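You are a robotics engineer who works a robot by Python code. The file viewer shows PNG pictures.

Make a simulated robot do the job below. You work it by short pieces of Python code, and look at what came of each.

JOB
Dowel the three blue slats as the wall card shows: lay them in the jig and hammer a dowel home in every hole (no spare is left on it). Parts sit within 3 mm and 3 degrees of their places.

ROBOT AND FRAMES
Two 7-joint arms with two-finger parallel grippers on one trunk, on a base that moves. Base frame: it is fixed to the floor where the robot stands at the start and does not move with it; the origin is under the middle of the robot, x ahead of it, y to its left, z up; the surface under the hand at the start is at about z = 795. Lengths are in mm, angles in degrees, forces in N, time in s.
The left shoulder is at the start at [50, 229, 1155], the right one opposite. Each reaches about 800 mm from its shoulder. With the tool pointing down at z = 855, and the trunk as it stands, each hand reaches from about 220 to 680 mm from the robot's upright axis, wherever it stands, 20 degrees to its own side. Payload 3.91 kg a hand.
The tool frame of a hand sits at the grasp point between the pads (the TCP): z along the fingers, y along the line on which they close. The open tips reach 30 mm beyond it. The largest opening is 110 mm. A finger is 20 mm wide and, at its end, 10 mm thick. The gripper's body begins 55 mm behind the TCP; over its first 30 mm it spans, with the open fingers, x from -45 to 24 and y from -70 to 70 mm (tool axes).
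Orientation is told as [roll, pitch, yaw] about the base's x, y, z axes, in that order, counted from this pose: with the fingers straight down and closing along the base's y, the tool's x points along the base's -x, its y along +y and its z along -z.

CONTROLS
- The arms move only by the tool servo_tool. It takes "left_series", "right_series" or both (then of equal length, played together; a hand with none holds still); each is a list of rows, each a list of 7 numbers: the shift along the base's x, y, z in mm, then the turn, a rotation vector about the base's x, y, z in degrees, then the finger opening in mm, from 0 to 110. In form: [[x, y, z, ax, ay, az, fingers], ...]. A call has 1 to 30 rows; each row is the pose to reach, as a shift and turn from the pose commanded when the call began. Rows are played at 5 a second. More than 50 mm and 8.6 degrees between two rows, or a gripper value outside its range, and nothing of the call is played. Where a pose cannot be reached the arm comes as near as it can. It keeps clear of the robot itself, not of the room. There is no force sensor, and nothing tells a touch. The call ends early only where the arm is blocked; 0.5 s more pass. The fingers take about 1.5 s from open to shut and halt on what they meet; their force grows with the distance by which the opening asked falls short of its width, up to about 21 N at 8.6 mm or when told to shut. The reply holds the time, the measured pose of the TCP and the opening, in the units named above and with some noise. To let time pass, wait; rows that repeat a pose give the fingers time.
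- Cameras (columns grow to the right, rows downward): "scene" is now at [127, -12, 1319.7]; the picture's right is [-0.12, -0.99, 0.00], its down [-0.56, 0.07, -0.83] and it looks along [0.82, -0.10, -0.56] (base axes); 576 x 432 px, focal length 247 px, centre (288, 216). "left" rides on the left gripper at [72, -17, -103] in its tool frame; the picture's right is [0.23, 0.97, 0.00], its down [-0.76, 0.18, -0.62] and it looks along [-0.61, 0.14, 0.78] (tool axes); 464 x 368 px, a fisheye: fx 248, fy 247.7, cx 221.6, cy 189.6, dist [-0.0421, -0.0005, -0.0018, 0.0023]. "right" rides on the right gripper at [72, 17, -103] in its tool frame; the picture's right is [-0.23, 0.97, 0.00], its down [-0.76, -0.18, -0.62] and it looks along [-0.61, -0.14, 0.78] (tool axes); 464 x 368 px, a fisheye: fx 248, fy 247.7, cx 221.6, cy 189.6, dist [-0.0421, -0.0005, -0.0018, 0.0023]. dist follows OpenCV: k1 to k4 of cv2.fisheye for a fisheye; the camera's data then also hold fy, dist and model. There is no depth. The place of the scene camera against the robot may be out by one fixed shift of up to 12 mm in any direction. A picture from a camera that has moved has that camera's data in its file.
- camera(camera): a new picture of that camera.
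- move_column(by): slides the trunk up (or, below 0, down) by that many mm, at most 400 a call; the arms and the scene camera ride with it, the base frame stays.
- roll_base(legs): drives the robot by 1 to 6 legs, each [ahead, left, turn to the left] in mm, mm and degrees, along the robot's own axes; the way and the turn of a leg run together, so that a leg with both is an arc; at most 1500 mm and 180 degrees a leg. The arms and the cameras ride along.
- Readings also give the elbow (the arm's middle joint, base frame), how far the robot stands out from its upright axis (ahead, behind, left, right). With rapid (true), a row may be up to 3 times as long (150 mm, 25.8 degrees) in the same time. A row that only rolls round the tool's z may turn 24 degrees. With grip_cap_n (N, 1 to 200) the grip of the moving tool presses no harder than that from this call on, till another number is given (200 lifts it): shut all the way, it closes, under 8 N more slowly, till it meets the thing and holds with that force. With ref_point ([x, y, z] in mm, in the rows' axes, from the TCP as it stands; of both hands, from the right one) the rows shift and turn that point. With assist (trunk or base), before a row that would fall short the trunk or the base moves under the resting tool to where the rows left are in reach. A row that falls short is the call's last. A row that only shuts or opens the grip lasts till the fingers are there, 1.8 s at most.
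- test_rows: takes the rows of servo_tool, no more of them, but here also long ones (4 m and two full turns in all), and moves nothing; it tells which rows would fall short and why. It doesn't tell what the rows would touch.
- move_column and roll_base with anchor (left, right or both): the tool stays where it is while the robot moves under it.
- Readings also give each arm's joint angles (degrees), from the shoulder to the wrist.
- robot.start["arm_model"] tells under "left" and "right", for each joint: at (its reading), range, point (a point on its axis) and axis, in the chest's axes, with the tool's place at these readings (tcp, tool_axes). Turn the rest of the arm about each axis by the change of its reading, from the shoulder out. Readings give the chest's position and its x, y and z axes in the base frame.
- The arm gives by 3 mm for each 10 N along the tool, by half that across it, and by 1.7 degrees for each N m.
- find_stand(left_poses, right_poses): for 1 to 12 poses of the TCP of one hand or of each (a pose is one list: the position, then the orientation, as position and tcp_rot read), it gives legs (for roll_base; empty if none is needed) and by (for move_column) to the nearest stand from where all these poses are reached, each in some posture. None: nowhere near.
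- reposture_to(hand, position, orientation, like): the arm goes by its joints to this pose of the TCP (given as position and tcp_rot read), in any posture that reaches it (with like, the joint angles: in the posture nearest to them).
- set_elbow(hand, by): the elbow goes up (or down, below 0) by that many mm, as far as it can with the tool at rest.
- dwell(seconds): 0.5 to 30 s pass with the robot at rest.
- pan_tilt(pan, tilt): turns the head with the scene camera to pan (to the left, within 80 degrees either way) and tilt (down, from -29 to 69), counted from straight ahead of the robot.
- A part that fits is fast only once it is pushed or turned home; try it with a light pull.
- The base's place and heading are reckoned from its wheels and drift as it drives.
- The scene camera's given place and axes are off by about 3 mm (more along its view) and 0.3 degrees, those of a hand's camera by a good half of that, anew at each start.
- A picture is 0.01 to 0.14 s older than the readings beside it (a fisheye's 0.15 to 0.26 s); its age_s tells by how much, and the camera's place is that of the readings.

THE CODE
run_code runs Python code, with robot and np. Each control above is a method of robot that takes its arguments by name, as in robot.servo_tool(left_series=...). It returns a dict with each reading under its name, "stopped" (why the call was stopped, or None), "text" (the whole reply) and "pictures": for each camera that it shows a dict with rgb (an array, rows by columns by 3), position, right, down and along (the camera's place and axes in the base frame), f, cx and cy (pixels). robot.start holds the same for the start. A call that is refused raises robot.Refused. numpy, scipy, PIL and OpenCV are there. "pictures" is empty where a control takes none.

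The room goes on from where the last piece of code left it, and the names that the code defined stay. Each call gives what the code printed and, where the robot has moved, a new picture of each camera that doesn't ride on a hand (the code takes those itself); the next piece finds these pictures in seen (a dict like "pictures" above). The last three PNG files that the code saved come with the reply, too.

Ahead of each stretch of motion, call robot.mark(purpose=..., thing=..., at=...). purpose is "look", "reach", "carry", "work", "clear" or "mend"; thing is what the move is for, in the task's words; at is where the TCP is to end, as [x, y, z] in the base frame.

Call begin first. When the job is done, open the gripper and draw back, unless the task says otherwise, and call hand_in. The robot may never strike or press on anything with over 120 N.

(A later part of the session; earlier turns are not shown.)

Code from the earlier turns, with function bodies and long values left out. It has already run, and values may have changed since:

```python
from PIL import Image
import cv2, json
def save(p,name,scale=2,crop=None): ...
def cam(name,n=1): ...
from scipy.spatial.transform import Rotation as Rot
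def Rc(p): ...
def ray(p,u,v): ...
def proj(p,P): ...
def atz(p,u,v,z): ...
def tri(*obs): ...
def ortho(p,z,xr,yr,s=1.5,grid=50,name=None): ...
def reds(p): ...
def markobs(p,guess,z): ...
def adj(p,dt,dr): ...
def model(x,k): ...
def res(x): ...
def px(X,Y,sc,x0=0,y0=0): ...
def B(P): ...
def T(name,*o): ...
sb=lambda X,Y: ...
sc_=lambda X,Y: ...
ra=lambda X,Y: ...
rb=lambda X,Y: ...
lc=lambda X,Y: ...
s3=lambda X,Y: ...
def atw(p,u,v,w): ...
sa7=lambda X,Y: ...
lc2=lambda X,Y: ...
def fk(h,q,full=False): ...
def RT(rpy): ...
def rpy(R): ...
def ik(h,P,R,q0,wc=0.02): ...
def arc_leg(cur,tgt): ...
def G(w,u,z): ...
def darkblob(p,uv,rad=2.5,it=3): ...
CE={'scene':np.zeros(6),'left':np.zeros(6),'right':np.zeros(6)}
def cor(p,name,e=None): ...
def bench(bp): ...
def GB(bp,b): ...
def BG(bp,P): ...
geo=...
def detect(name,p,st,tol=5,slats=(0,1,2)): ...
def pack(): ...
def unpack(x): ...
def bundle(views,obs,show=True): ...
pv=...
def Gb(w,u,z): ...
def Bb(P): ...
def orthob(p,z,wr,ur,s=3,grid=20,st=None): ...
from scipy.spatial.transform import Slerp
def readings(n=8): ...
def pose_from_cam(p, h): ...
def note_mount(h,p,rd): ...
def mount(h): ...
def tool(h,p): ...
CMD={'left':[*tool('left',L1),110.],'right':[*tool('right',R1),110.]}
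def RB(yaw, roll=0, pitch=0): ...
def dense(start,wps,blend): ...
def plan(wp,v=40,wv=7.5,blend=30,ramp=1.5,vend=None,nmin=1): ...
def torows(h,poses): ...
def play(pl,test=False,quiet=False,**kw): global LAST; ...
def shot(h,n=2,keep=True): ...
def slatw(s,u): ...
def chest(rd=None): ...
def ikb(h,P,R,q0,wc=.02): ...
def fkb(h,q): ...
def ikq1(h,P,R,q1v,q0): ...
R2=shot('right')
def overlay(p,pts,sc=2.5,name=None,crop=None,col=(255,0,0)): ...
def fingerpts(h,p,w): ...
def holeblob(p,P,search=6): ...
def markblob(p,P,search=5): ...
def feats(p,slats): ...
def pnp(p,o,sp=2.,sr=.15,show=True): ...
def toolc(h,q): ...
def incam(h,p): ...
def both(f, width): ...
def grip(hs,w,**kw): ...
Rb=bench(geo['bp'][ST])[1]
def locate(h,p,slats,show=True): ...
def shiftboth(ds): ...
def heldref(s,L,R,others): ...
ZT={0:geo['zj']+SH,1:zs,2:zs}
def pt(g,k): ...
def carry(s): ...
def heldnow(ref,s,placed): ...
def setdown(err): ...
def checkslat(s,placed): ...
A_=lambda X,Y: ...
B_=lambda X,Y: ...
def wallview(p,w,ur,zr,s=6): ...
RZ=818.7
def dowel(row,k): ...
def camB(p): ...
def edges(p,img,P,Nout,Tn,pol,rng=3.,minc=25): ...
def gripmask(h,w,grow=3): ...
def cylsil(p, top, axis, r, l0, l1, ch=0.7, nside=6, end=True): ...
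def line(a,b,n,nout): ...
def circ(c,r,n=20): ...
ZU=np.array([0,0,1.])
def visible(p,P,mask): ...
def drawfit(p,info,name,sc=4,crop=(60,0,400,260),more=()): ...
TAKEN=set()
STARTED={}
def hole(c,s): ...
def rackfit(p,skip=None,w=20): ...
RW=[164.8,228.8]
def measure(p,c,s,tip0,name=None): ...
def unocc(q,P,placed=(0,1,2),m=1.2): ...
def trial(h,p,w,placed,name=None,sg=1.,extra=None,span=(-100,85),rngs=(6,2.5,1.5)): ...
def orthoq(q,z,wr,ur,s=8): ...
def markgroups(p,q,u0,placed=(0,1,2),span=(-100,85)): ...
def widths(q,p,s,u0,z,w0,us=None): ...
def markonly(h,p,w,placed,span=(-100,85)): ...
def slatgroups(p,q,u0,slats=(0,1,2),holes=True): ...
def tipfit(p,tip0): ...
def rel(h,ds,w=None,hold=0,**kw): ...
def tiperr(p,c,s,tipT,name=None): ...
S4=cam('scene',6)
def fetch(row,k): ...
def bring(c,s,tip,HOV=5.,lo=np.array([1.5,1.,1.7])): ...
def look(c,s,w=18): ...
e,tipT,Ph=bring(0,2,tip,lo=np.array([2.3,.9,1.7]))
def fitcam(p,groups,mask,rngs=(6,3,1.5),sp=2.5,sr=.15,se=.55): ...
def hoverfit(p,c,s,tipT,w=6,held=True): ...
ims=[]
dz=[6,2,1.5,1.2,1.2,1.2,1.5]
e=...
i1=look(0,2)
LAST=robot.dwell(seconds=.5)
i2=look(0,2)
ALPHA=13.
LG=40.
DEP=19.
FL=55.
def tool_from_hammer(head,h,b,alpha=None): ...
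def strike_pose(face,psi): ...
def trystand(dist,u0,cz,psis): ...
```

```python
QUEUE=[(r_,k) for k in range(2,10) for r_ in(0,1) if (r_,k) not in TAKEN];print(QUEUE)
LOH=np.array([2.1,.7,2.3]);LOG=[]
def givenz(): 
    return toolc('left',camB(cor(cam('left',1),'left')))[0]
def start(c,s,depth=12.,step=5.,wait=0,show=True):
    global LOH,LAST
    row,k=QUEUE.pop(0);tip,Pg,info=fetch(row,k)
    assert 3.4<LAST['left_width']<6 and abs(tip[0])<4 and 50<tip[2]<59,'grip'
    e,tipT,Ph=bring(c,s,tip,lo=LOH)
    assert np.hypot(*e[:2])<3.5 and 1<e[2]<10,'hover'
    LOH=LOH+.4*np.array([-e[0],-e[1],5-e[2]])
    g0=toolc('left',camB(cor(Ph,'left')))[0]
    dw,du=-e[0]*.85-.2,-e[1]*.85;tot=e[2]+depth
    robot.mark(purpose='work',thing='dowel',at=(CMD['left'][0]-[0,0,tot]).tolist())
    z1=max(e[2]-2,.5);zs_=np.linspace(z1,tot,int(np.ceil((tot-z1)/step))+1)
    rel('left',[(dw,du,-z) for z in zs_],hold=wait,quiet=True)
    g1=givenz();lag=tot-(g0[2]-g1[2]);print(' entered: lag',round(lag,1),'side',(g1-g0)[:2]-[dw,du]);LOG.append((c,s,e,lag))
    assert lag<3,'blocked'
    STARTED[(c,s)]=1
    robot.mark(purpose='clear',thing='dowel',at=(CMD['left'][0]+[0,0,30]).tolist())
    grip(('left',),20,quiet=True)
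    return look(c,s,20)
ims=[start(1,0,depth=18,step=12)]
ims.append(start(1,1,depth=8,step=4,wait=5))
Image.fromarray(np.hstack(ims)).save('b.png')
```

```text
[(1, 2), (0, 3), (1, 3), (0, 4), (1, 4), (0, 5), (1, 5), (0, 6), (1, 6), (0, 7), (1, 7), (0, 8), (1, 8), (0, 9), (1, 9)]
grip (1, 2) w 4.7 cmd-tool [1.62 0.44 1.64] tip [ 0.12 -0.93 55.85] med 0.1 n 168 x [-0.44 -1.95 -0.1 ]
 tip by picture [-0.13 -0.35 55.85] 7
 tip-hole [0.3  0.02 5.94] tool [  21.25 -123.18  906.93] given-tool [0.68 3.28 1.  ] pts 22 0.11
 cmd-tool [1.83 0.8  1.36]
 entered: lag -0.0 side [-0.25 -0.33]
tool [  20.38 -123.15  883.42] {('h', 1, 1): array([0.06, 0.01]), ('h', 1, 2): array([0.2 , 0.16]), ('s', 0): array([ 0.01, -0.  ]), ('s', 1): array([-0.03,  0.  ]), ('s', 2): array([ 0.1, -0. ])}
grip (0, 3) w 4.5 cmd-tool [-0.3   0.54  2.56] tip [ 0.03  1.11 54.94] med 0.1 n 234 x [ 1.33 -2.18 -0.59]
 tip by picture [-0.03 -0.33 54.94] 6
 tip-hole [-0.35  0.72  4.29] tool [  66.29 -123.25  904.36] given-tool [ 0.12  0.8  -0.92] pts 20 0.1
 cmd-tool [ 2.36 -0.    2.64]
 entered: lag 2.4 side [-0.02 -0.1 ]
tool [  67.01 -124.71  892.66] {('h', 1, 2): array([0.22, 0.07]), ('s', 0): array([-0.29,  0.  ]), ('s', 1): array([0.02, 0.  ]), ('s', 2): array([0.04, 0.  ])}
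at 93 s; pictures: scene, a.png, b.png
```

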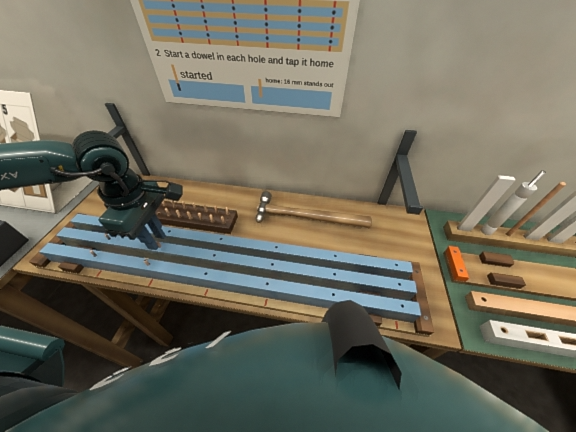

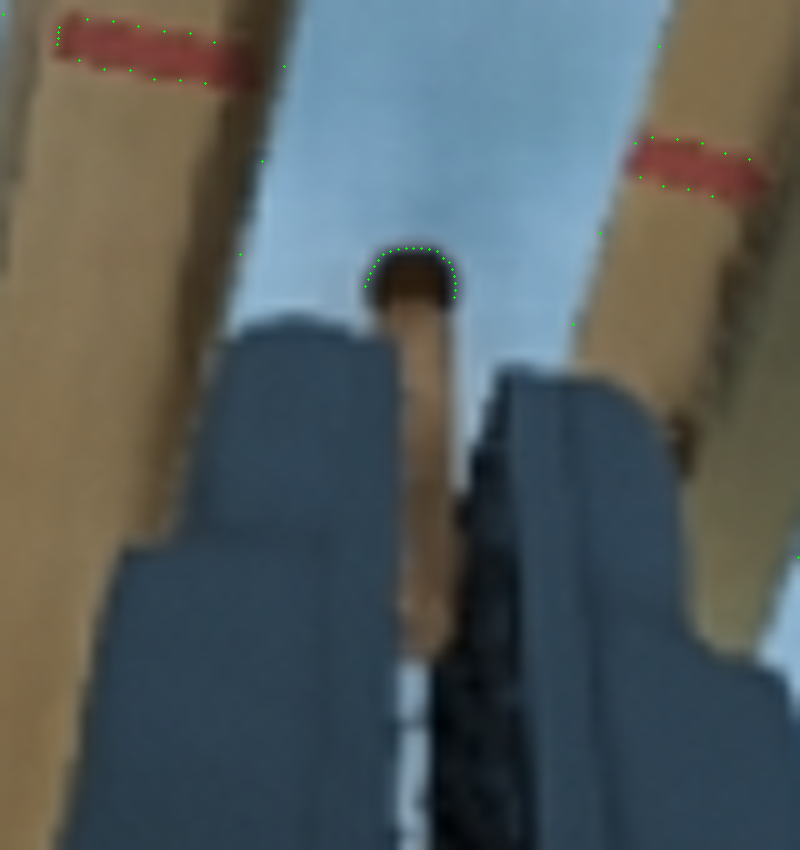

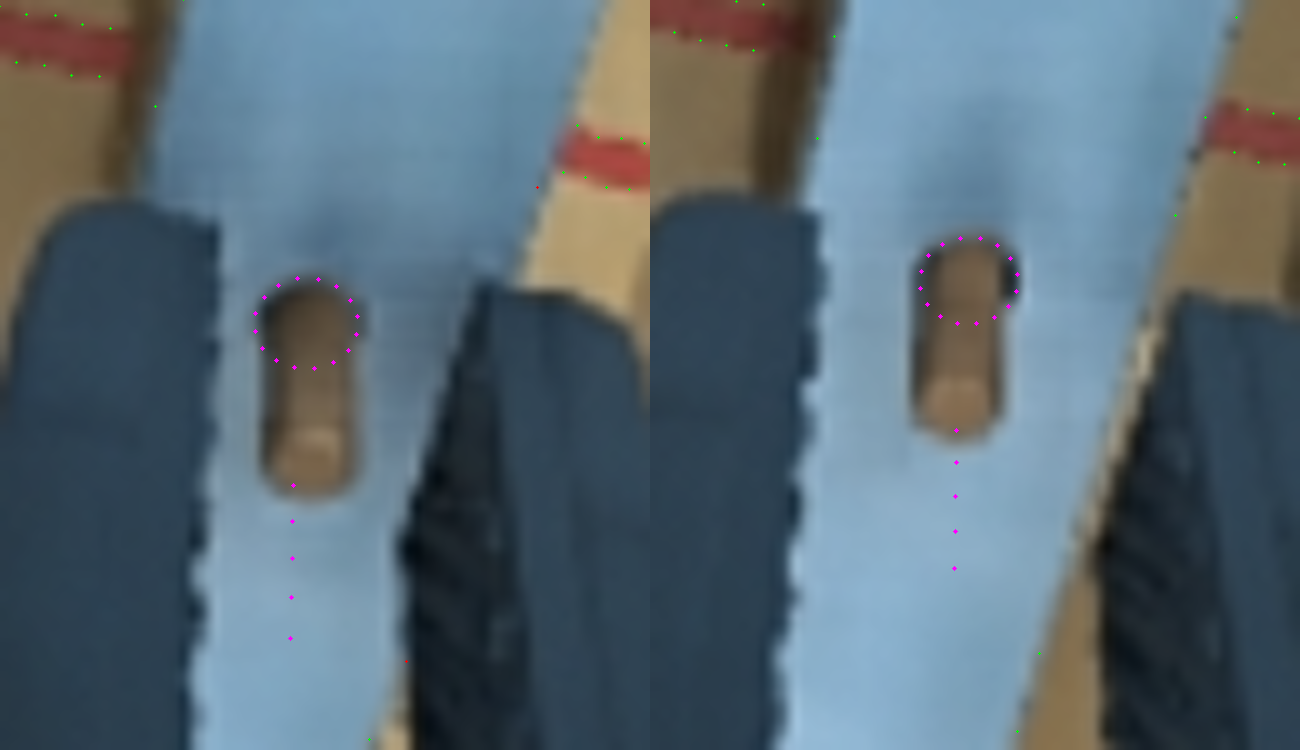

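```python
def start(c,s,depth=15.,step=7.):
    global LOH,LAST
    row,k=QUEUE.pop(0);tip,Pg,info=fetch(row,k)
    assert 3.4<LAST['left_width']<6 and abs(tip[0])<4 and 50<tip[2]<59,'grip'
    e,tipT,Ph=bring(c,s,tip,lo=LOH)
    assert np.hypot(*e[:2])<3.5 and 1<e[2]<10,'hover'
    LOH=LOH+.4*np.array([-e[0],-e[1],5-e[2]])
    return enter(c,s,e,tipT,depth,step)
def enter(c,s,e,tipT_,depth=15.,step=7.):
    global tipT;tipT=tipT_
    dw,du=-e[0]*.85-.15,-e[1]*.85;tot=e[2]+depth
    robot.mark(purpose='work',thing='dowel',at=(CMD['left'][0]-[0,0,tot]).tolist())
    z1=max(e[2]-2,.5);zs_=np.r_[z1,z1+4,np.linspace(z1+4,tot,int(np.ceil((tot-z1-4)/step))+1)[1:]]
    r0=Bb(LAST['left_position']);rel('left',[(dw,du,-z) for z in zs_],quiet=True)
    lag=tot-(r0[2]-Bb(LAST['left_position'])[2]);print(' entered: lag',round(lag,1));LOG.append((c,s,e,lag))
    # is the dowel's top still where it was in the grip?
    p=cam('left',1);im=cv2.resize(p['rgb'][110:185,205:235],None,fx=8,fy=8,interpolation=cv2.INTER_CUBIC);Image.fromarray(im).save('c.png')
    assert lag<3.6,'blocked'
    STARTED[(c,s)]=1
    robot.mark(purpose='clear',thing='dowel',at=(CMD['left'][0]+[0,0,30]).tolist())
    grip(('left',),20,quiet=True)
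    return look(c,s,20)[150:650,150:500]
ims=[]
try:
    for c,s in((1,2),(2,0),(2,1),(2,2)): ims.append(start(c,s))
finally:
    if ims: Image.fromarray(np.hstack(ims)).save('b.png')
```

```text
grip (1, 3) w 4.6 cmd-tool [ 1.05 -0.72  2.86] tip [ 1.29 -0.19 54.64] med 0.08 n 179 x [-0.28 -3.22 -0.19]
 tip by picture [ 0.38 -0.36 54.64] 7
 tip-hole [1.19 0.07 4.74] tool [ 112.17 -122.43  904.52] given-tool [0.41 1.54 0.4 ] pts 19 0.08
 cmd-tool [0.96 0.78 2.47]
 entered: lag 1.2
tool [ 111.37 -122.66  885.55] {('s', 0): array([-0.18, -0.  ]), ('s', 1): array([-0.06,  0.  ]), ('s', 2): array([0.2, 0. ])}
grip (0, 4) w 4.7 cmd-tool [0.45 0.67 2.3 ] tip [-0.14  0.34 55.2 ] med 0.1 n 191 x [-0.31 -2.36 -2.  ]
 tip by picture [-0.06 -0.31 55.2 ] 6
 tip-hole [ 0.13 -0.74  5.73] tool [  21.2  -251.27  906.06] given-tool [1.33 3.98 0.36] pts 17 0.09
 cmd-tool [1.54 1.06 1.58]
 entered: lag -2.0
tool [  21.11 -250.93  883.96] {('h', 2, 1): array([ 0.05, -0.07]), ('h', 2, 2): array([0.24, 0.04]), ('s', 0): array([0.29, 0.  ]), ('s', 1): array([-0.06,  0.  ]), ('s', 2): array([0.06, 0.  ])}
grip (1, 4) w 4.4 cmd-tool [0.27 1.11 2.96] tip [-0.55  0.56 54.54] med 0.08 n 171 x [ 0.1  -1.9  -1.48]
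 tip by picture [-0.61 -0.17 54.54] 6
 tip-hole [ 0.11 -0.47  4.87] tool [  66.72 -251.96  904.55] given-tool [1.16 1.85 0.23] pts 15 0.1
 cmd-tool [1.51 1.16 2.14]
 entered: lag 2.4
tool [  66.84 -251.62  885.33] {('h', 2, 2): array([0.21, 0.05]), ('s', 0): array([-0.01,  0.  ]), ('s', 1): array([-0.02,  0.  ]), ('s', 2): array([0.1, 0. ])}
grip (0, 5) w 4.9 cmd-tool [0.28 2.   1.33] tip [-1.49  0.49 56.17] med 0.1 n 194 x [-0.48 -1.96 -2.02]
 tip by picture [-1.44 -0.65 56.17] 5
 tip-hole [0.11 1.4  4.82] tool [ 111.1  -250.44  906.13] given-tool [-0.62  2.73  1.14] pts 21 0.08
 cmd-tool [ 1.47 -0.57  2.25]
 entered: lag 1.8
tool [ 110.71 -252.8   887.19] {('s', 0): array([-0.12,  0.  ]), ('s', 1): array([-0.17, -0.  ]), ('s', 2): array([0.25, 0.  ])}
at 121 s; pictures: scene, a.png, c.png, b.png
```

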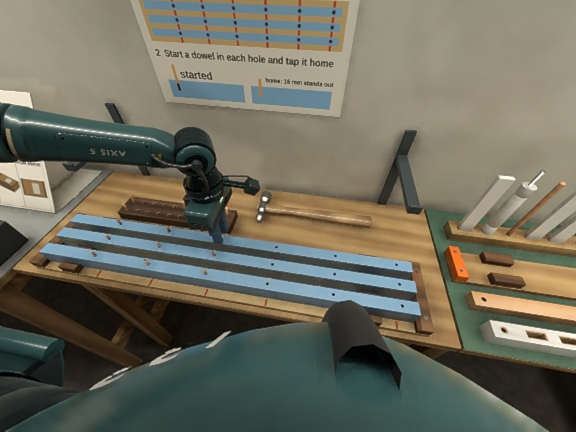

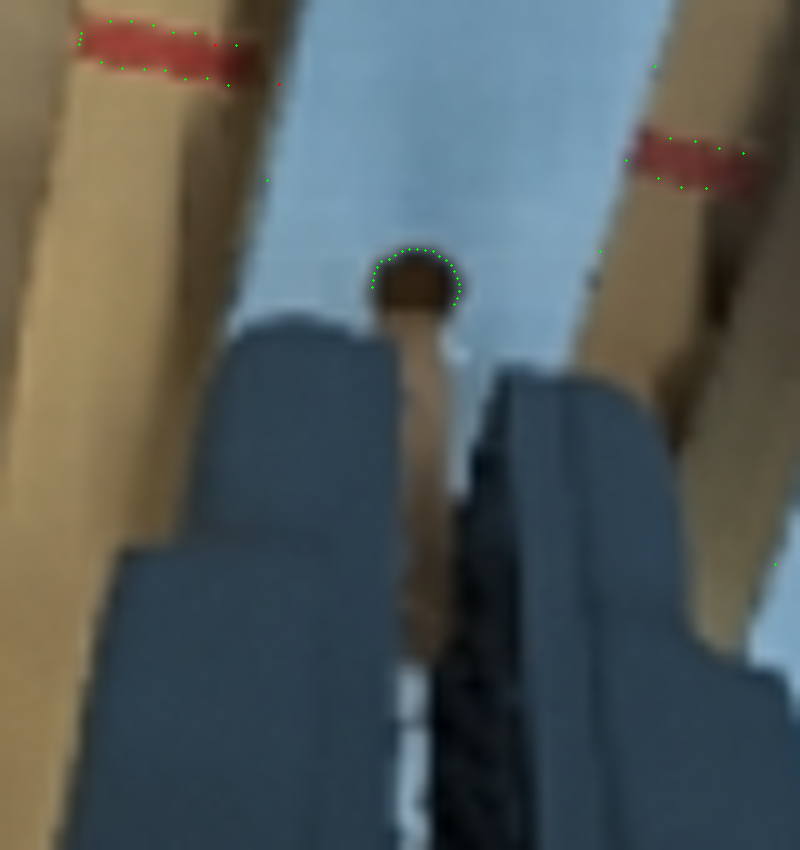

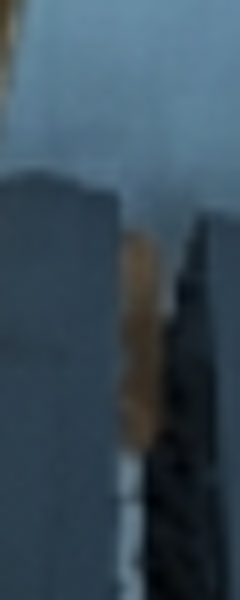

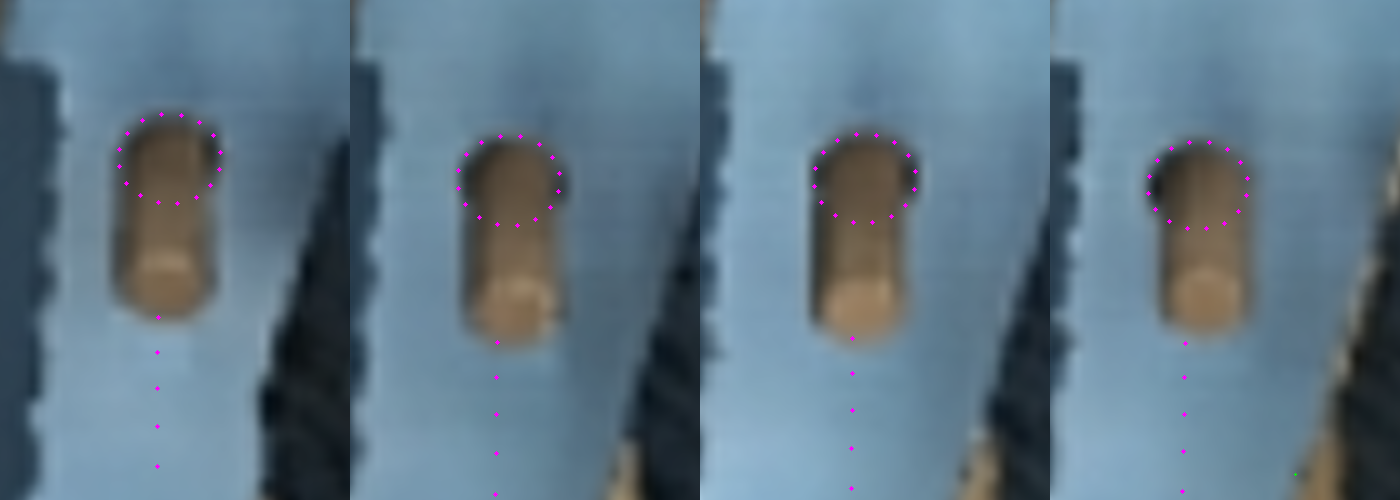

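```python
def rackfit(p,skip=None,w=20):
    pb=adj(camB(cor(p,'left')),np.array([-.3,-2.3,-.9]),[0,.12,0]);u0=toolc('left',pb)[0][1];Rc_=p['rgb'][...,0].astype(float)
    def groups(q):
        G_=[]
        for row in(0,1):
            for k in range(10):
                d=dowel(row,k)
                if (row,k) not in TAKEN and (row,k)!=skip and -100<d[1]-u0<20: G_.append((('d',row,k),Rc_,1,*cylsil(q,d,ZU,3,1.5,9,nside=4),[.15,.15,.1]))
        G_.append((('r',0),Rc_,-1,*line([RW[0],max(u0-90,-240),RZ],[RW[0],min(u0+50,55),RZ],20,[-1,0,0]),[.1,0,.05]))
        G_.append((('r',1),Rc_,-1,*line([RW[1],max(u0-90,-240),RZ],[RW[1],min(u0+50,55),RZ],20,[1,0,0]),[.1,0,.05]))
        return G_+slatgroups(p,q,u0,(1,2))+markgroups(p,q,u0)
    return fitcam(pb,groups,gripmask('left',w),rngs=(5,2.5,1.5),sp=np.array([1.2,1.2,1.]))
geo['sl'][2]=[111.4,.45,0]
ims=[]
try:
    for c,s in((3,0),(3,1),(3,2),(4,0)): ims.append(start(c,s))
finally:
    if ims: Image.fromarray(np.hstack(ims)).save('b.png')
print(LAST['left_joint angles'])
for c,s in((5,0),(5,2)):
    T_=hole(c,s)+[2,0,57];play({'left':[(Gb(*(Bb(CMD['left'][0])+[0,0,40])),RB(90),20),(Gb(213,-227,920),RB(90),20),(Gb(213,-227,856),RB(90),0),(Gb(213,-227,942),RB(90),0),(Gb(T_[0],T_[1],946),RB(90),0),(Gb(*(T_-[0,0,16])),RB(90),0)]},test=True)
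```

```text
grip (1, 5) w 4.7 cmd-tool [1.41 1.61 1.96] tip [-1.03 -0.65 55.53] med 0.1 n 183 x [0.96 0.98 0.16]
 tip by picture [-1.14 -0.43 55.53] 5
 tip-hole [-1.35 -1.87  4.63] tool [  19.68 -382.56  905.3 ] given-tool [ 0.17  1.94 -0.13] pts 6 0.1
 cmd-tool [2.89 2.22 2.51]
 entered: lag -0.4
tool [  21.72 -380.66  886.6 ] {('h', 3, 1): array([0., 0.]), ('h', 3, 2): array([0.19, 0.07]), ('s', 0): array([0.28, 0.  ]), ('s', 1): array([-0.09, -0.  ]), ('s', 2): array([ 0.07, -0.  ])}
grip (0, 6) w 4.3 cmd-tool [ 0.91 -0.26  2.53] tip [ 0.83 -0.2  54.97] med 0.11 n 199 x [-0.21 -0.32 -0.21]
 tip by picture [ 0.82 -0.11 54.97] 3
 tip-hole [ 0.8  -0.88  4.3 ] tool [  67.37 -380.07  904.4 ] given-tool [0.99 2.71 0.3 ] pts 15 0.13
 cmd-tool [1.28 1.93 2.99]
 entered: lag 1.3
tool [  66.79 -377.55  885.79] {('h', 3, 2): array([0.15, 0.06]), ('s', 0): array([-0.08,  0.  ]), ('s', 1): array([-0.19, -0.  ]), ('s', 2): array([-0.09,  0.  ])}
grip (1, 6) w 4.3 cmd-tool [ 1.53 -0.32  1.39] tip [ 0.83 -0.9  56.11] med 0.1 n 179 x [0.61 0.86 0.29]
 tip by picture [ 0.72 -0.09 56.11] 4
 tip-hole [0.2  0.57 6.84] tool [ 111.29 -377.95  908.08] given-tool [1.3  2.47 0.41] pts 23 0.08
 cmd-tool [1.56 0.88 0.73]
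 entered: lag -1.8
tool [ 111.61 -378.4   885.6 ] {('s', 0): array([-0.08,  0.  ]), ('s', 1): array([-0.34, -0.  ]), ('s', 2): array([ 0.11, -0.  ])}
grip (0, 7) w 4.7 cmd-tool [0.93 0.78 2.8 ] tip [-0.17 -0.07 54.7 ] med 0.09 n 202 x [ 0.37 -0.11 -0.8 ]
 tip by picture [ 0.04 -0.34 54.7 ] 5
 tip-hole [ 0.37 -1.24  5.95] tool [  21.41 -512.18  905.78] given-tool [-1.23  2.34  1.24] pts 16 0.1
 cmd-tool [1.3  2.3  0.89]
 entered: lag -0.4
tool [  21.12 -510.56  884.56] {('h', 4, 1): array([-0.1,  0.7]), ('h', 4, 2): array([0.2 , 0.02]), ('s', 0): array([0.37, 0.  ]), ('s', 1): array([-0.23, -0.  ]), ('s', 2): array([-0.01, -0.  ])}
[97.8, 5.5, -112.5, 107.6, -88.9, 67.0, 10.5]
every row is in reach
every row is in reach
at 153 s; pictures: scene, a.png, c.png, b.png
```

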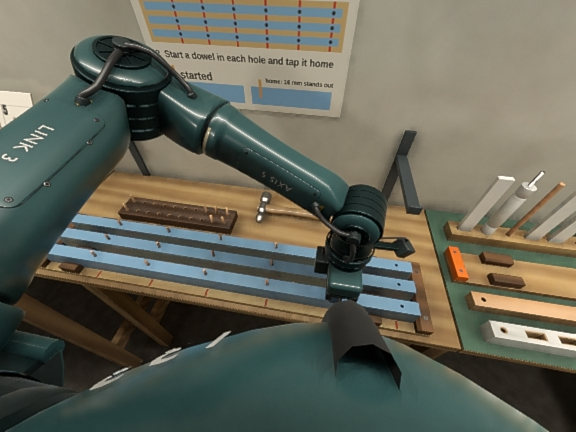

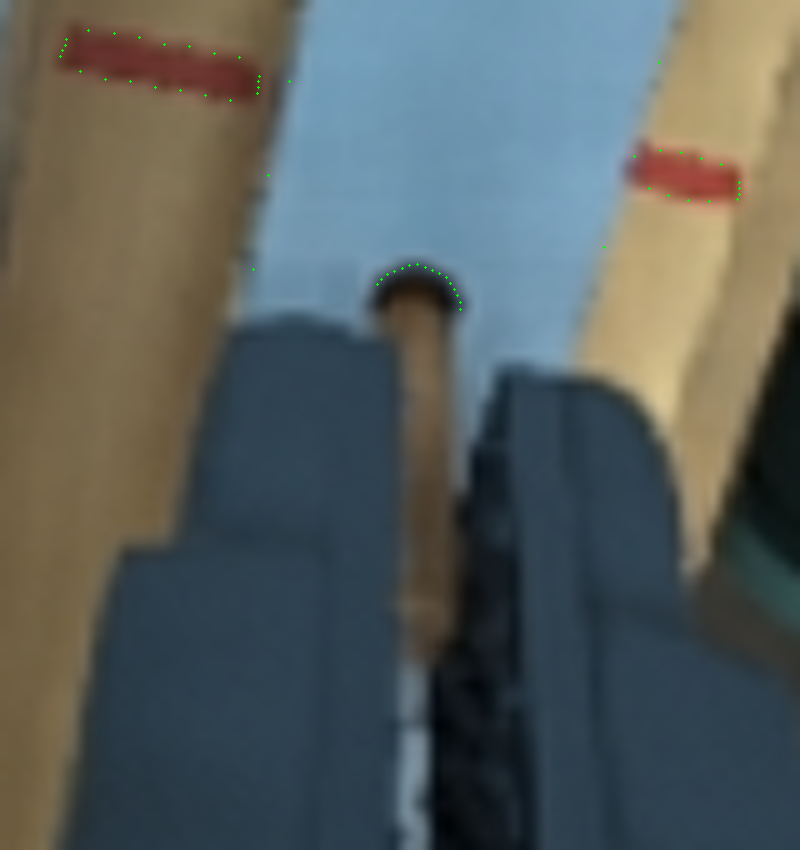

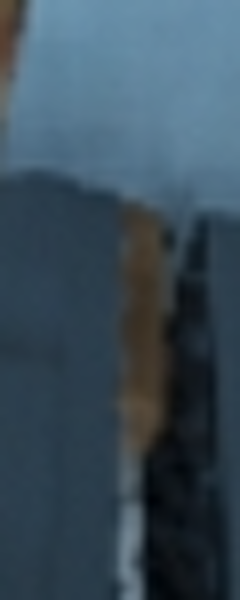

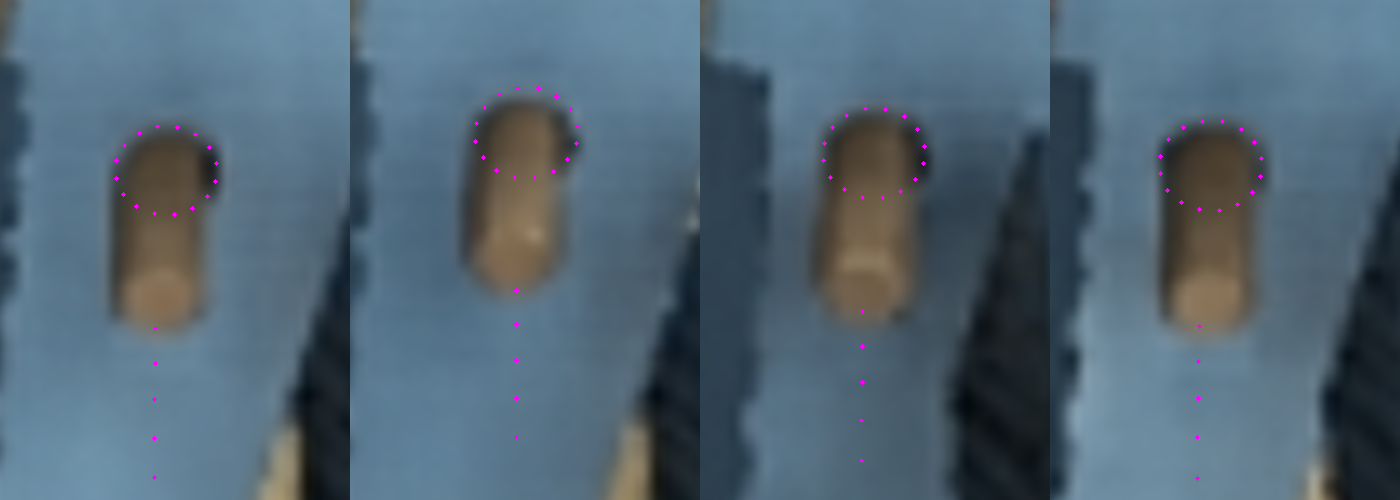

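```python
geo['sl']=np.array([[21.42,.1,-.04],[66.8,.55,.03],[111.4,.45,0]])
ims=[]
try:
    for c,s in((4,1),(4,2),(5,0),(5,1),(5,2)): ims.append(start(c,s))
finally:
    if ims: Image.fromarray(np.hstack(ims)).save('b.png')
print(LAST['text'])
```

```text
grip (1, 7) w 4.7 cmd-tool [ 0.51 -0.15  1.19] tip [ 0.78  0.29 56.31] med 0.09 n 176 x [-0.27  0.06  0.48]
 tip by picture [ 0.81 -0.47 56.31] 6
 tip-hole [ 0.85 -1.    4.42] tool [  67.15 -510.78  905.86] given-tool [-0.11  2.64  0.98] pts 14 0.12
 cmd-tool [0.68 2.65 2.04]
 entered: lag 1.9
tool [  66.37 -508.78  887.49] {('h', 4, 2): array([0.15, 0.11]), ('s', 0): array([-0.12,  0.  ]), ('s', 1): array([0.08, 0.  ]), ('s', 2): array([ 0.09, -0.  ])}
grip (0, 8) w 4.5 cmd-tool [ 1.68 -0.17  2.01] tip [ 0.82 -0.93 55.49] med 0.07 n 167 x [1.25 0.16 0.22]
 tip by picture [ 0.9  -0.5  55.49] 5
 tip-hole [-1.71  0.41  4.21] tool [ 109.7  -509.33  904.83] given-tool [0.3  3.07 0.69] pts 19 0.09
 cmd-tool [2.9  1.61 2.48]
 entered: lag 2.1
tool [ 112.21 -509.67  886.27] {('s', 0): array([-0.07,  0.  ]), ('s', 1): array([-0.13, -0.  ]), ('s', 2): array([0.39, 0.  ])}
grip (1, 8) w 4.6 cmd-tool [0.19 0.45 3.25] tip [ 0.16  0.5  54.26] med 0.07 n 137 x [ 0.03 -0.49  0.32]
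 tip by picture [ 0.15 -0.13 54.26] 3
 tip-hole [0.45 0.02 6.01] tool [  21.89 -639.85  905.41] given-tool [0.83 2.41 1.12] pts 19 0.11
 cmd-tool [1.43 1.88 0.99]
 entered: lag -1.3
tool [  21.01 -639.22  883.76] {('h', 5, 1): array([-0.13,  0.34]), ('h', 5, 2): array([0.46, 0.04]), ('s', 0): array([-0.01, -0.  ]), ('s', 1): array([-0.13,  0.  ]), ('s', 2): array([ 0.32, -0.  ])}
grip (0, 9) w 4.3 cmd-tool [0.78 1.39 1.99] tip [-0.76 -0.02 55.51] med 0.07 n 126 x [-0.09 -0.21 -0.15]
 tip by picture [-0.75 -0.23 55.51] 6
 tip-hole [ 0.53 -0.15  4.73] tool [  66.72 -640.59  905.37] given-tool [-0.24  2.92  0.7 ] pts 18 0.14
 cmd-tool [1.17 2.04 1.87]
 entered: lag -0.2
tool [  66.68 -639.65  884.8 ] {('h', 5, 2): array([0.43, 0.13]), ('s', 0): array([-0.08, -0.  ]), ('s', 1): array([-0.02, -0.  ]), ('s', 2): array([0.36, 0.  ])}
grip (1, 9) w 4.3 cmd-tool [ 1.16 -0.13  2.14] tip [ 0.83 -0.43 55.35] med 0.06 n 99 x [-0.29  1.4  -0.09]
 tip by picture [ 0.58 -0.37 55.35] 3
 tip-hole [ 2.79  0.03 14.42] tool [ 112.1  -639.08  914.85] given-tool [1.28 3.06 0.61] pts 31 0.11
 cmd-tool [-1.3   2.05 -7.72]
Traceback (most recent call last):
  File "code70", line 5, in <module>
    for c,s in((4,1),(4,2),(5,0),(5,1),(5,2)): ims.append(start(c,s))
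                                                          ~~~~~^^^^^
  File "code68", line 7, in start
    assert np.hypot(*e[:2])<3.5 and 1<e[2]<10,'hover'
           ^^^^^^^^^^^^^^^^^^^^^^^^^^^^^^^^^^
AssertionError: hover
at 197 s; pictures: scene, c.png, a.png, b.png
```

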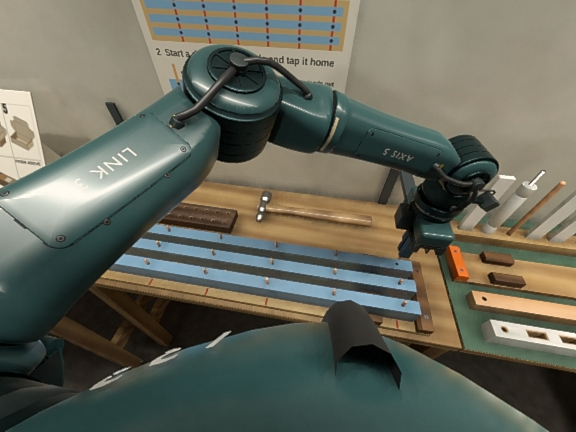

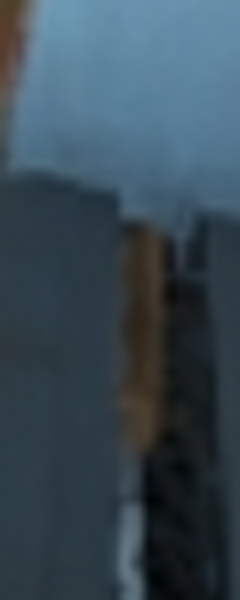

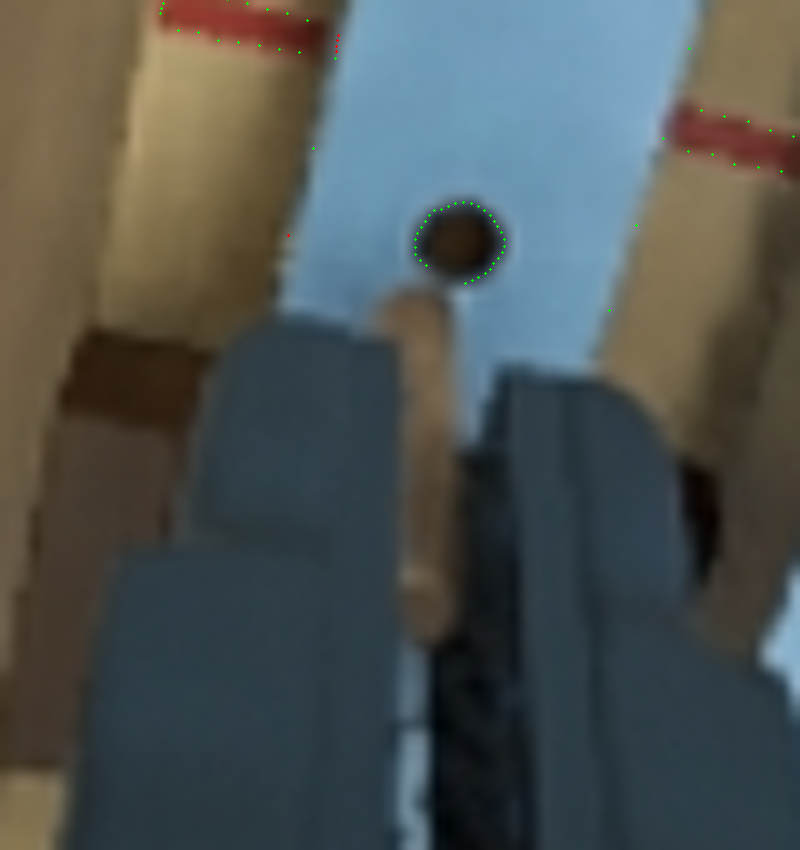

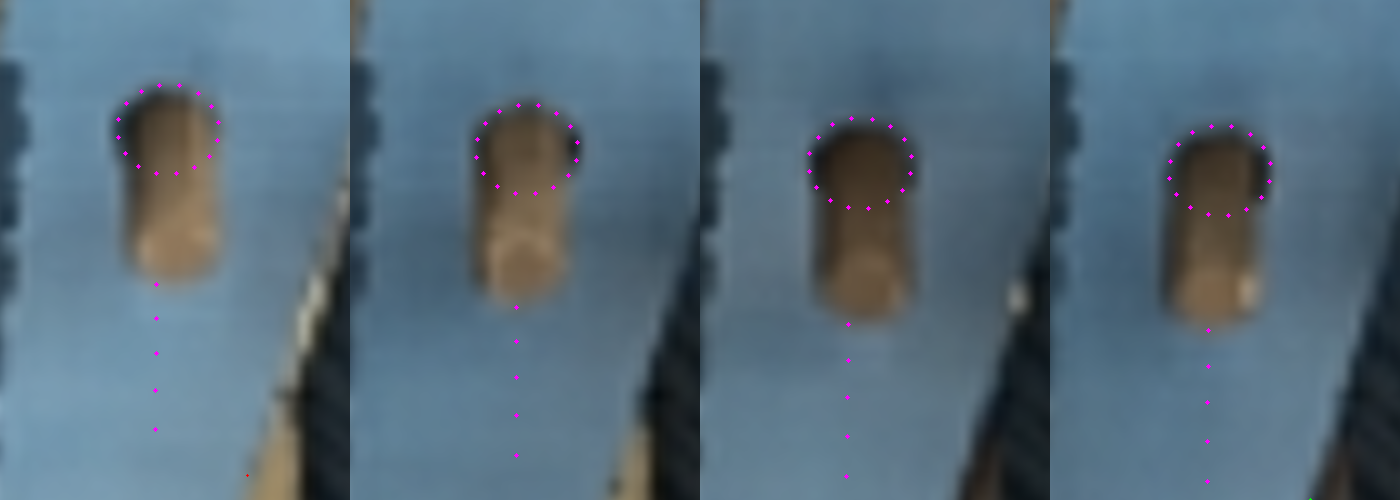

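```python
print(LAST['text']);print(Bb(LAST['left_position']),Bb(CMD['left'][0]))
p=cam('left',2);save(p,'a.png',2.5);S5=cam('scene',3);save(S5,'b.png',6,(340,100,540,290))
```

```text
time_s: 197.1
left_position: [465.9, -613.4, 916.1]
left_tcp_rot: [-2.4, 0.3, 80.3]
left_width: 4.3
left_joint angles: [98.9, -18.4, -112.0, 64.2, -73.1, 71.3, -10.8]
left_elbow: [428.7, -327.5, 1193.6]
right_position: [306.4, -850.9, 999.9]
right_tcp_rot: [0.3, 0.0, -99.7]
right_width: 45.4
right_joint angles: [111.4, 97.1, -102.6, 122.8, -87.4, 98.5, -64.4]
right_elbow: [18.0, -912.4, 1145.9]
left joints allow a turn about the tool's z of: [160.0, -190.0]
trunk travel left (down, up): [-375.0, 128.0]
robot x, y, heading: [82.4, -375.5, -10.4]
stands out: [475.0, 295.0, 295.0, 598.0]
chest position: [78.1, -376.3, 1155.2]
chest axes: [[0.9837, -0.1796, 0.0019], [0.1796, 0.9837, -0.001], [-0.0017, 0.0014, 1.0]]
head pan, tilt: [10.1, 48.1]
[ 114.88 -637.62  916.1 ] [ 112.55 -637.18  907.19]
at 197 s; pictures: a.png, b.png
```

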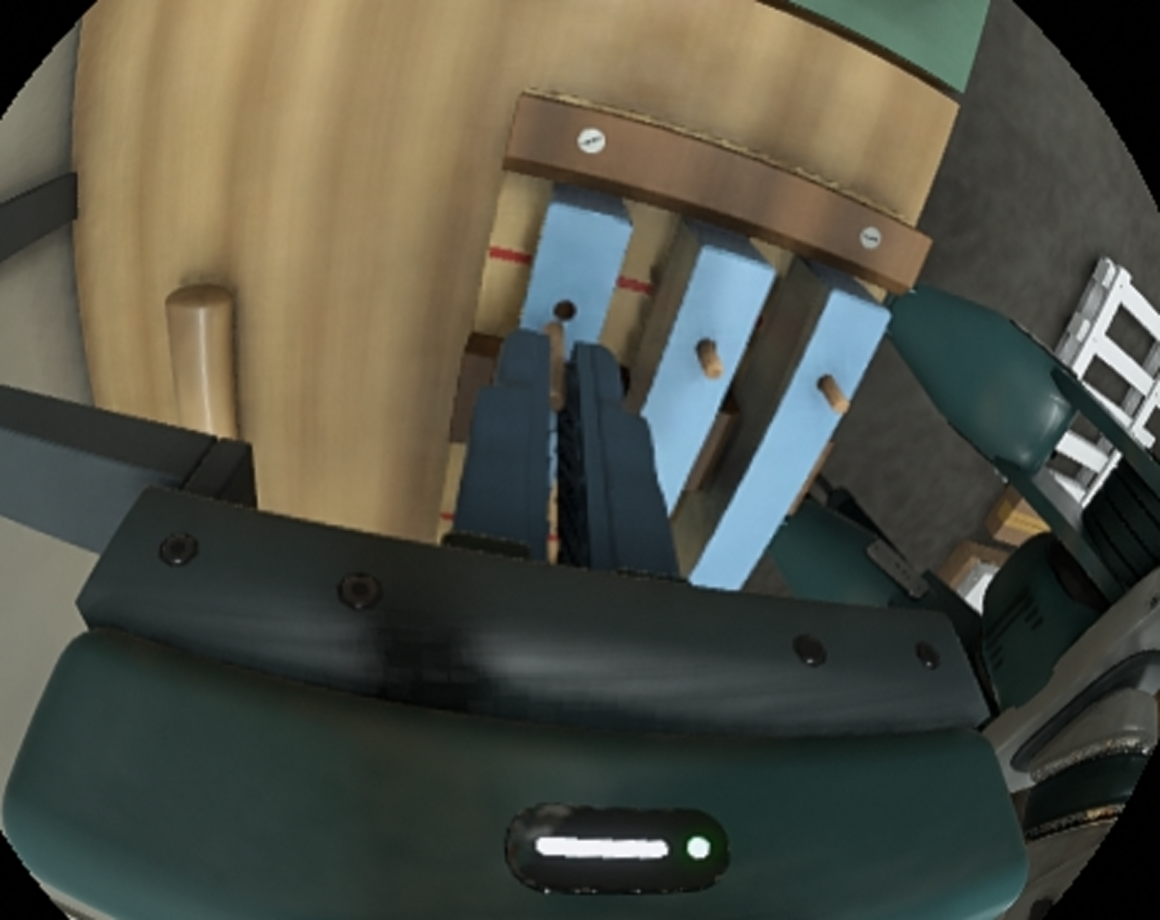

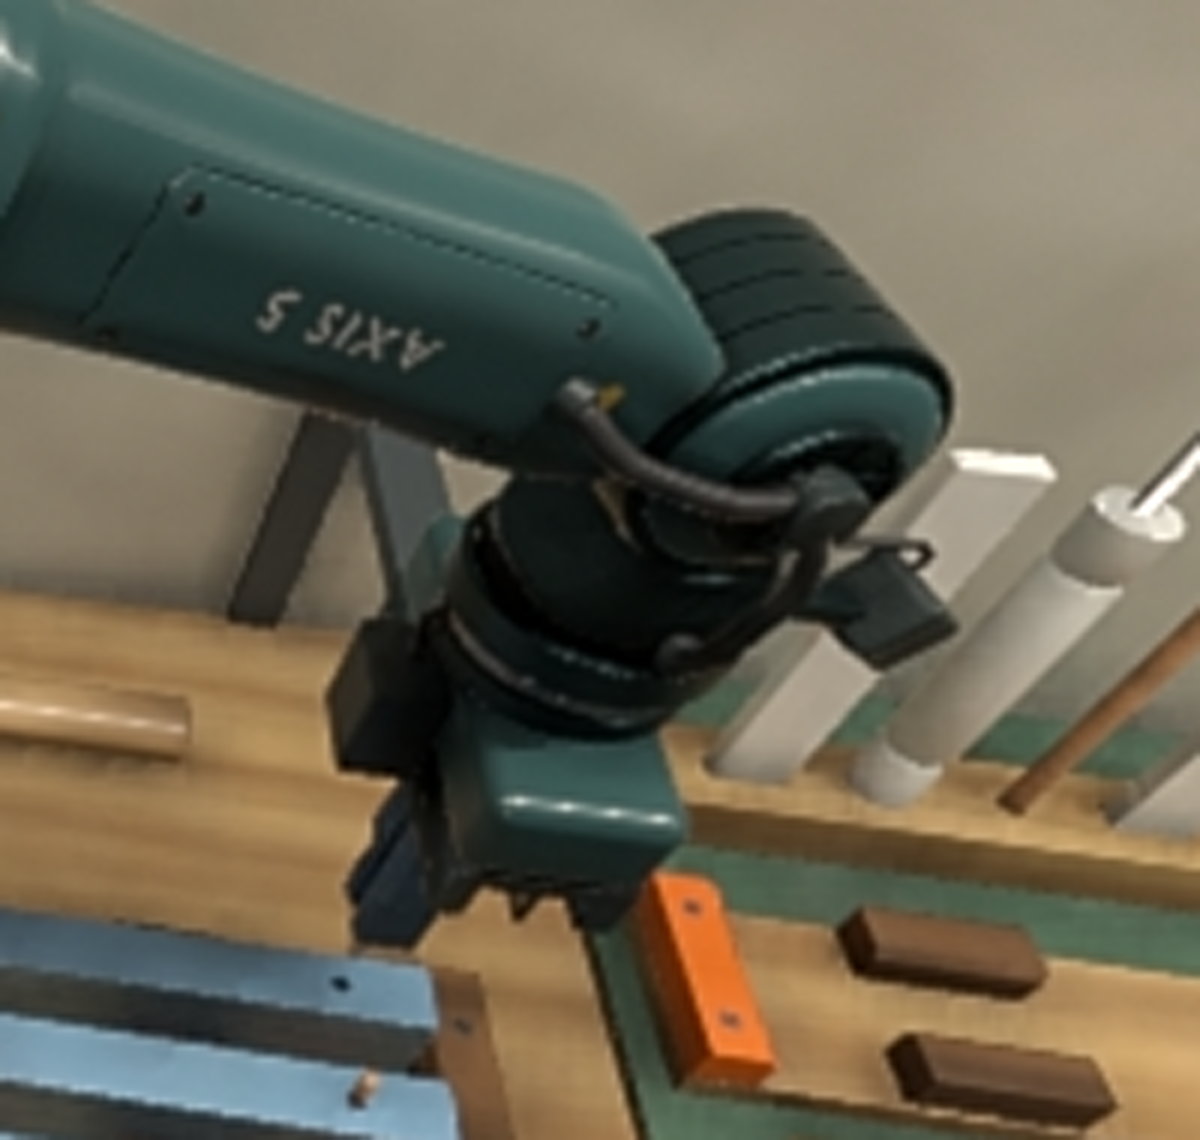

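```python
save(S4,'a.png',16,(385,165,440,225));save(p,'b.png',8,(0,140,130,240))
q,info=hoverfit(p,5,2,np.array([.7,-.33,55.35]));Pt,Rt=toolc('left',q);print(Pt,rpy(Rt));Lq=q
print('rail corners',[Pt+Rt@np.array([x,-54,-57]) for x in(24,-24)])
save(R2,'c.png',6,(350,110,464,220))
```

```text
[ 112.08 -639.06  914.79] [-2.35  0.19 90.22]
rail corners [array([ 163.79, -662.66,  974.03]), array([ 163.6 , -614.66,  973.87])]
at 197 s; pictures: a.png, b.png, c.png
```

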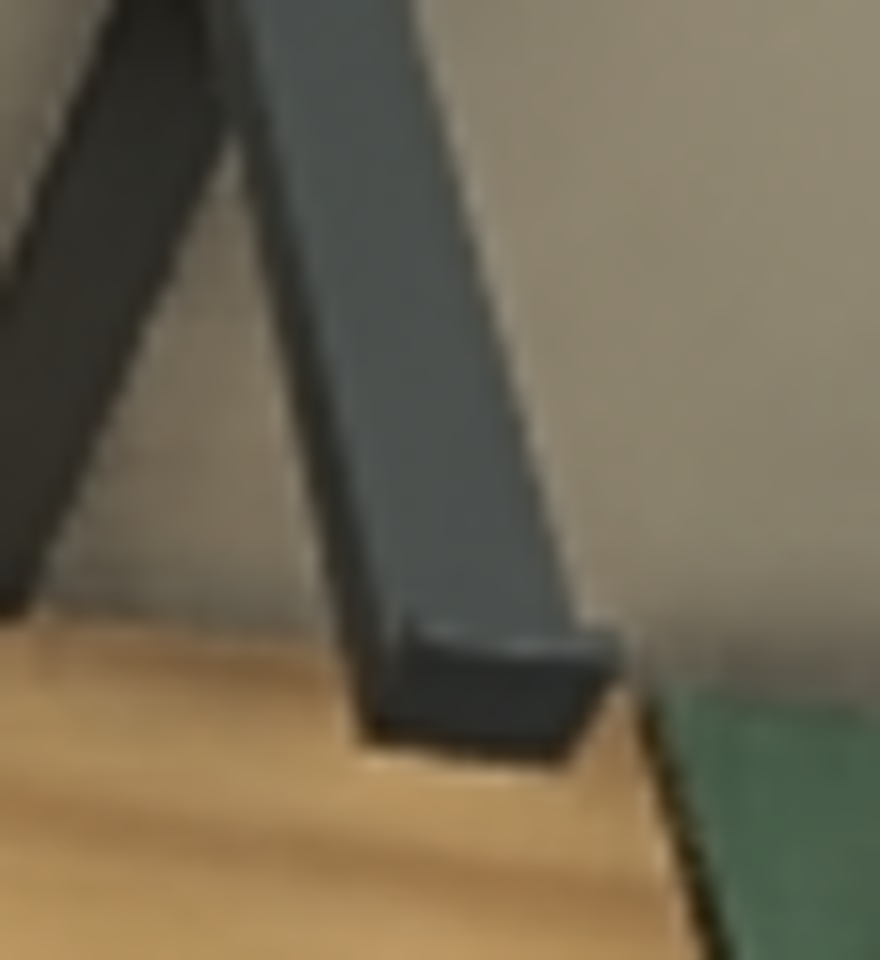

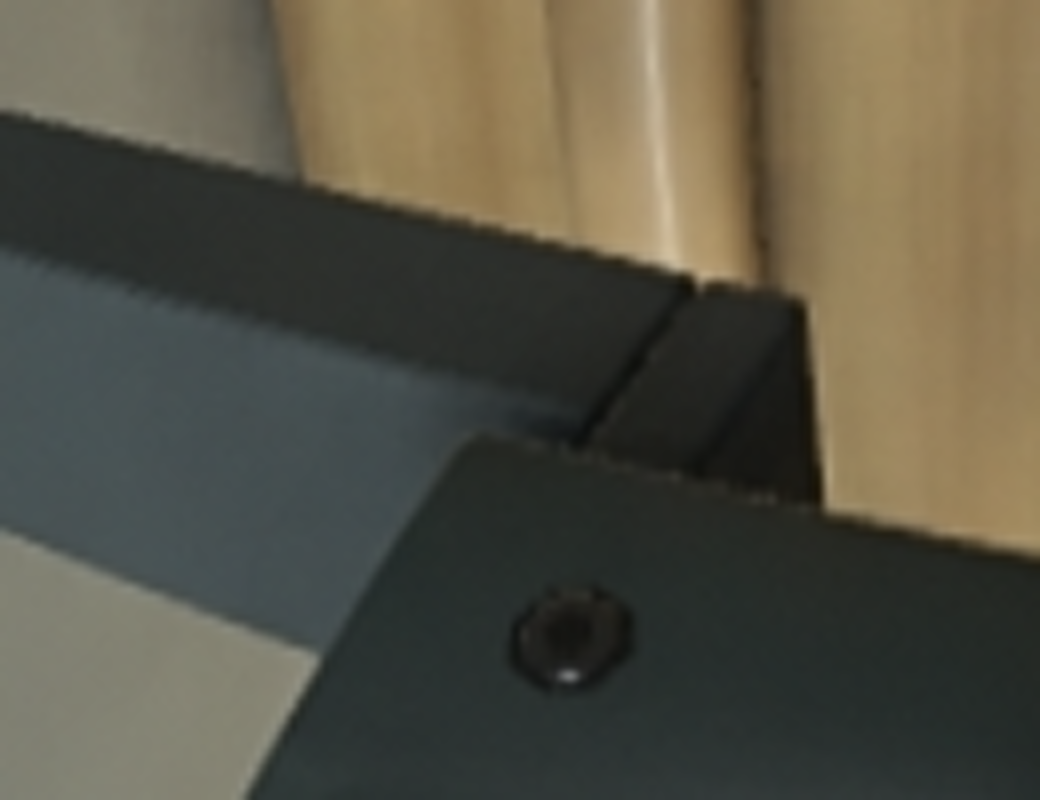

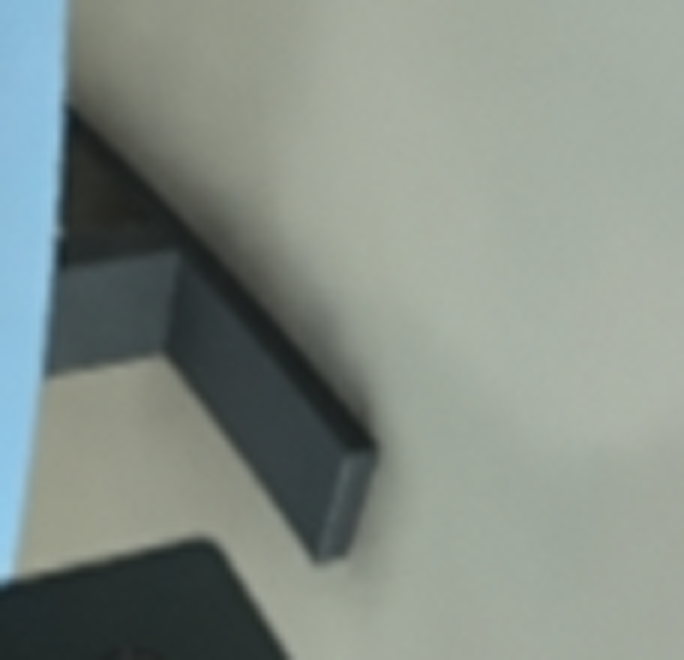

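```python
S4b=camB(cor(S4,'scene',CE['scene']+pv[3]))
print(tri((Lq,*px(805,300,8,0,140)),(S4b,*px(566,766,16,385,165))))
for X,Y in((405,645),(622,665)): print(atz(S4b,*px(X,Y,16,385,165),974))
for X,Y in((362,745),(566,766)): print(atz(S4b,*px(X,Y,16,385,165),949))
print(atz(Lq,*px(805,300,8,0,140),949),atz(Lq,*px(590,425,8,0,140),964.5))
# extent of the box on the gripper's -x side, seen by the scene camera
S5b=camB(cor(S5,'scene',CE['scene']+pv[3]))
for X,Y in((370,620),(330,700),(338,765),(405,775)):
    d=ray(S5b,*px(X,Y,6,340,100));o=Rt.T@(S5b['position']-Pt);d=Rt.T@d;print([ (o+d*(y-o[1])/d[1]).round() for y in(-20,20)])
```

```text
(array([ 160.55, -653.95,  953.26]), [1.2, 1.2])
[ 157.14 -627.28  974.  ]
[ 158.25 -651.5   974.  ]
[ 165.84 -632.55  949.  ]
[ 166.63 -656.48  949.  ]
[ 161.57 -651.24  949.  ] [ 165.01 -655.01  964.5 ]
[array([-40., -20., -89.]), array([ -58.,   20., -128.])]
[array([-40., -20., -53.]), array([-58.,  20., -97.])]
[array([-28., -20., -24.]), array([-47.,  20., -71.])]
[array([ -7., -20., -23.]), array([-29.,  20., -70.])]
at 197 s; pictures: none, as the robot has not moved
```

```python
tipT=np.array([.7,-.33,55.35]);Rtl=RT([-7,0,90]);ax=Rtl[:,2];H=hole(5,2)+[.4,.1,0];off=np.array([1.2,2.,1.8])
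def tippose(h): return (Gb(*(H+[-.5,0,0]-ax*h-Rtl@tipT+off)),Rb@Rtl,0.)
robot.mark(purpose='mend',thing='last dowel, hand resting on the wall bracket',at=tippose(5)[0].tolist())
pl=plan({'left':[tippose(16),tippose(5)]},v=8,wv=3,blend=2);pl['left']+=[pl['left'][-1]]*2
play(pl)
p=shot('left',2);e=tiperr(p,5,2,tipT,'a.png');save(p,'b.png',2.5)
```

```text
left t 198.8 cmd [ 104.82 -637.16  906.79] read [ 104.61 -636.98  905.  ] rot err [ 0.15  0.28 -0.16] w 4.3 [101.4, -18.8, -115.4, 70.4, -75.9, 66.5, -4.5]
 tip-hole [-1.95  1.09  4.18] tool [ 103.02 -637.99  904.24] given-tool [0.75 3.29 1.38] pts 21 0.1
at 199 s; pictures: scene, a.png, b.png
```

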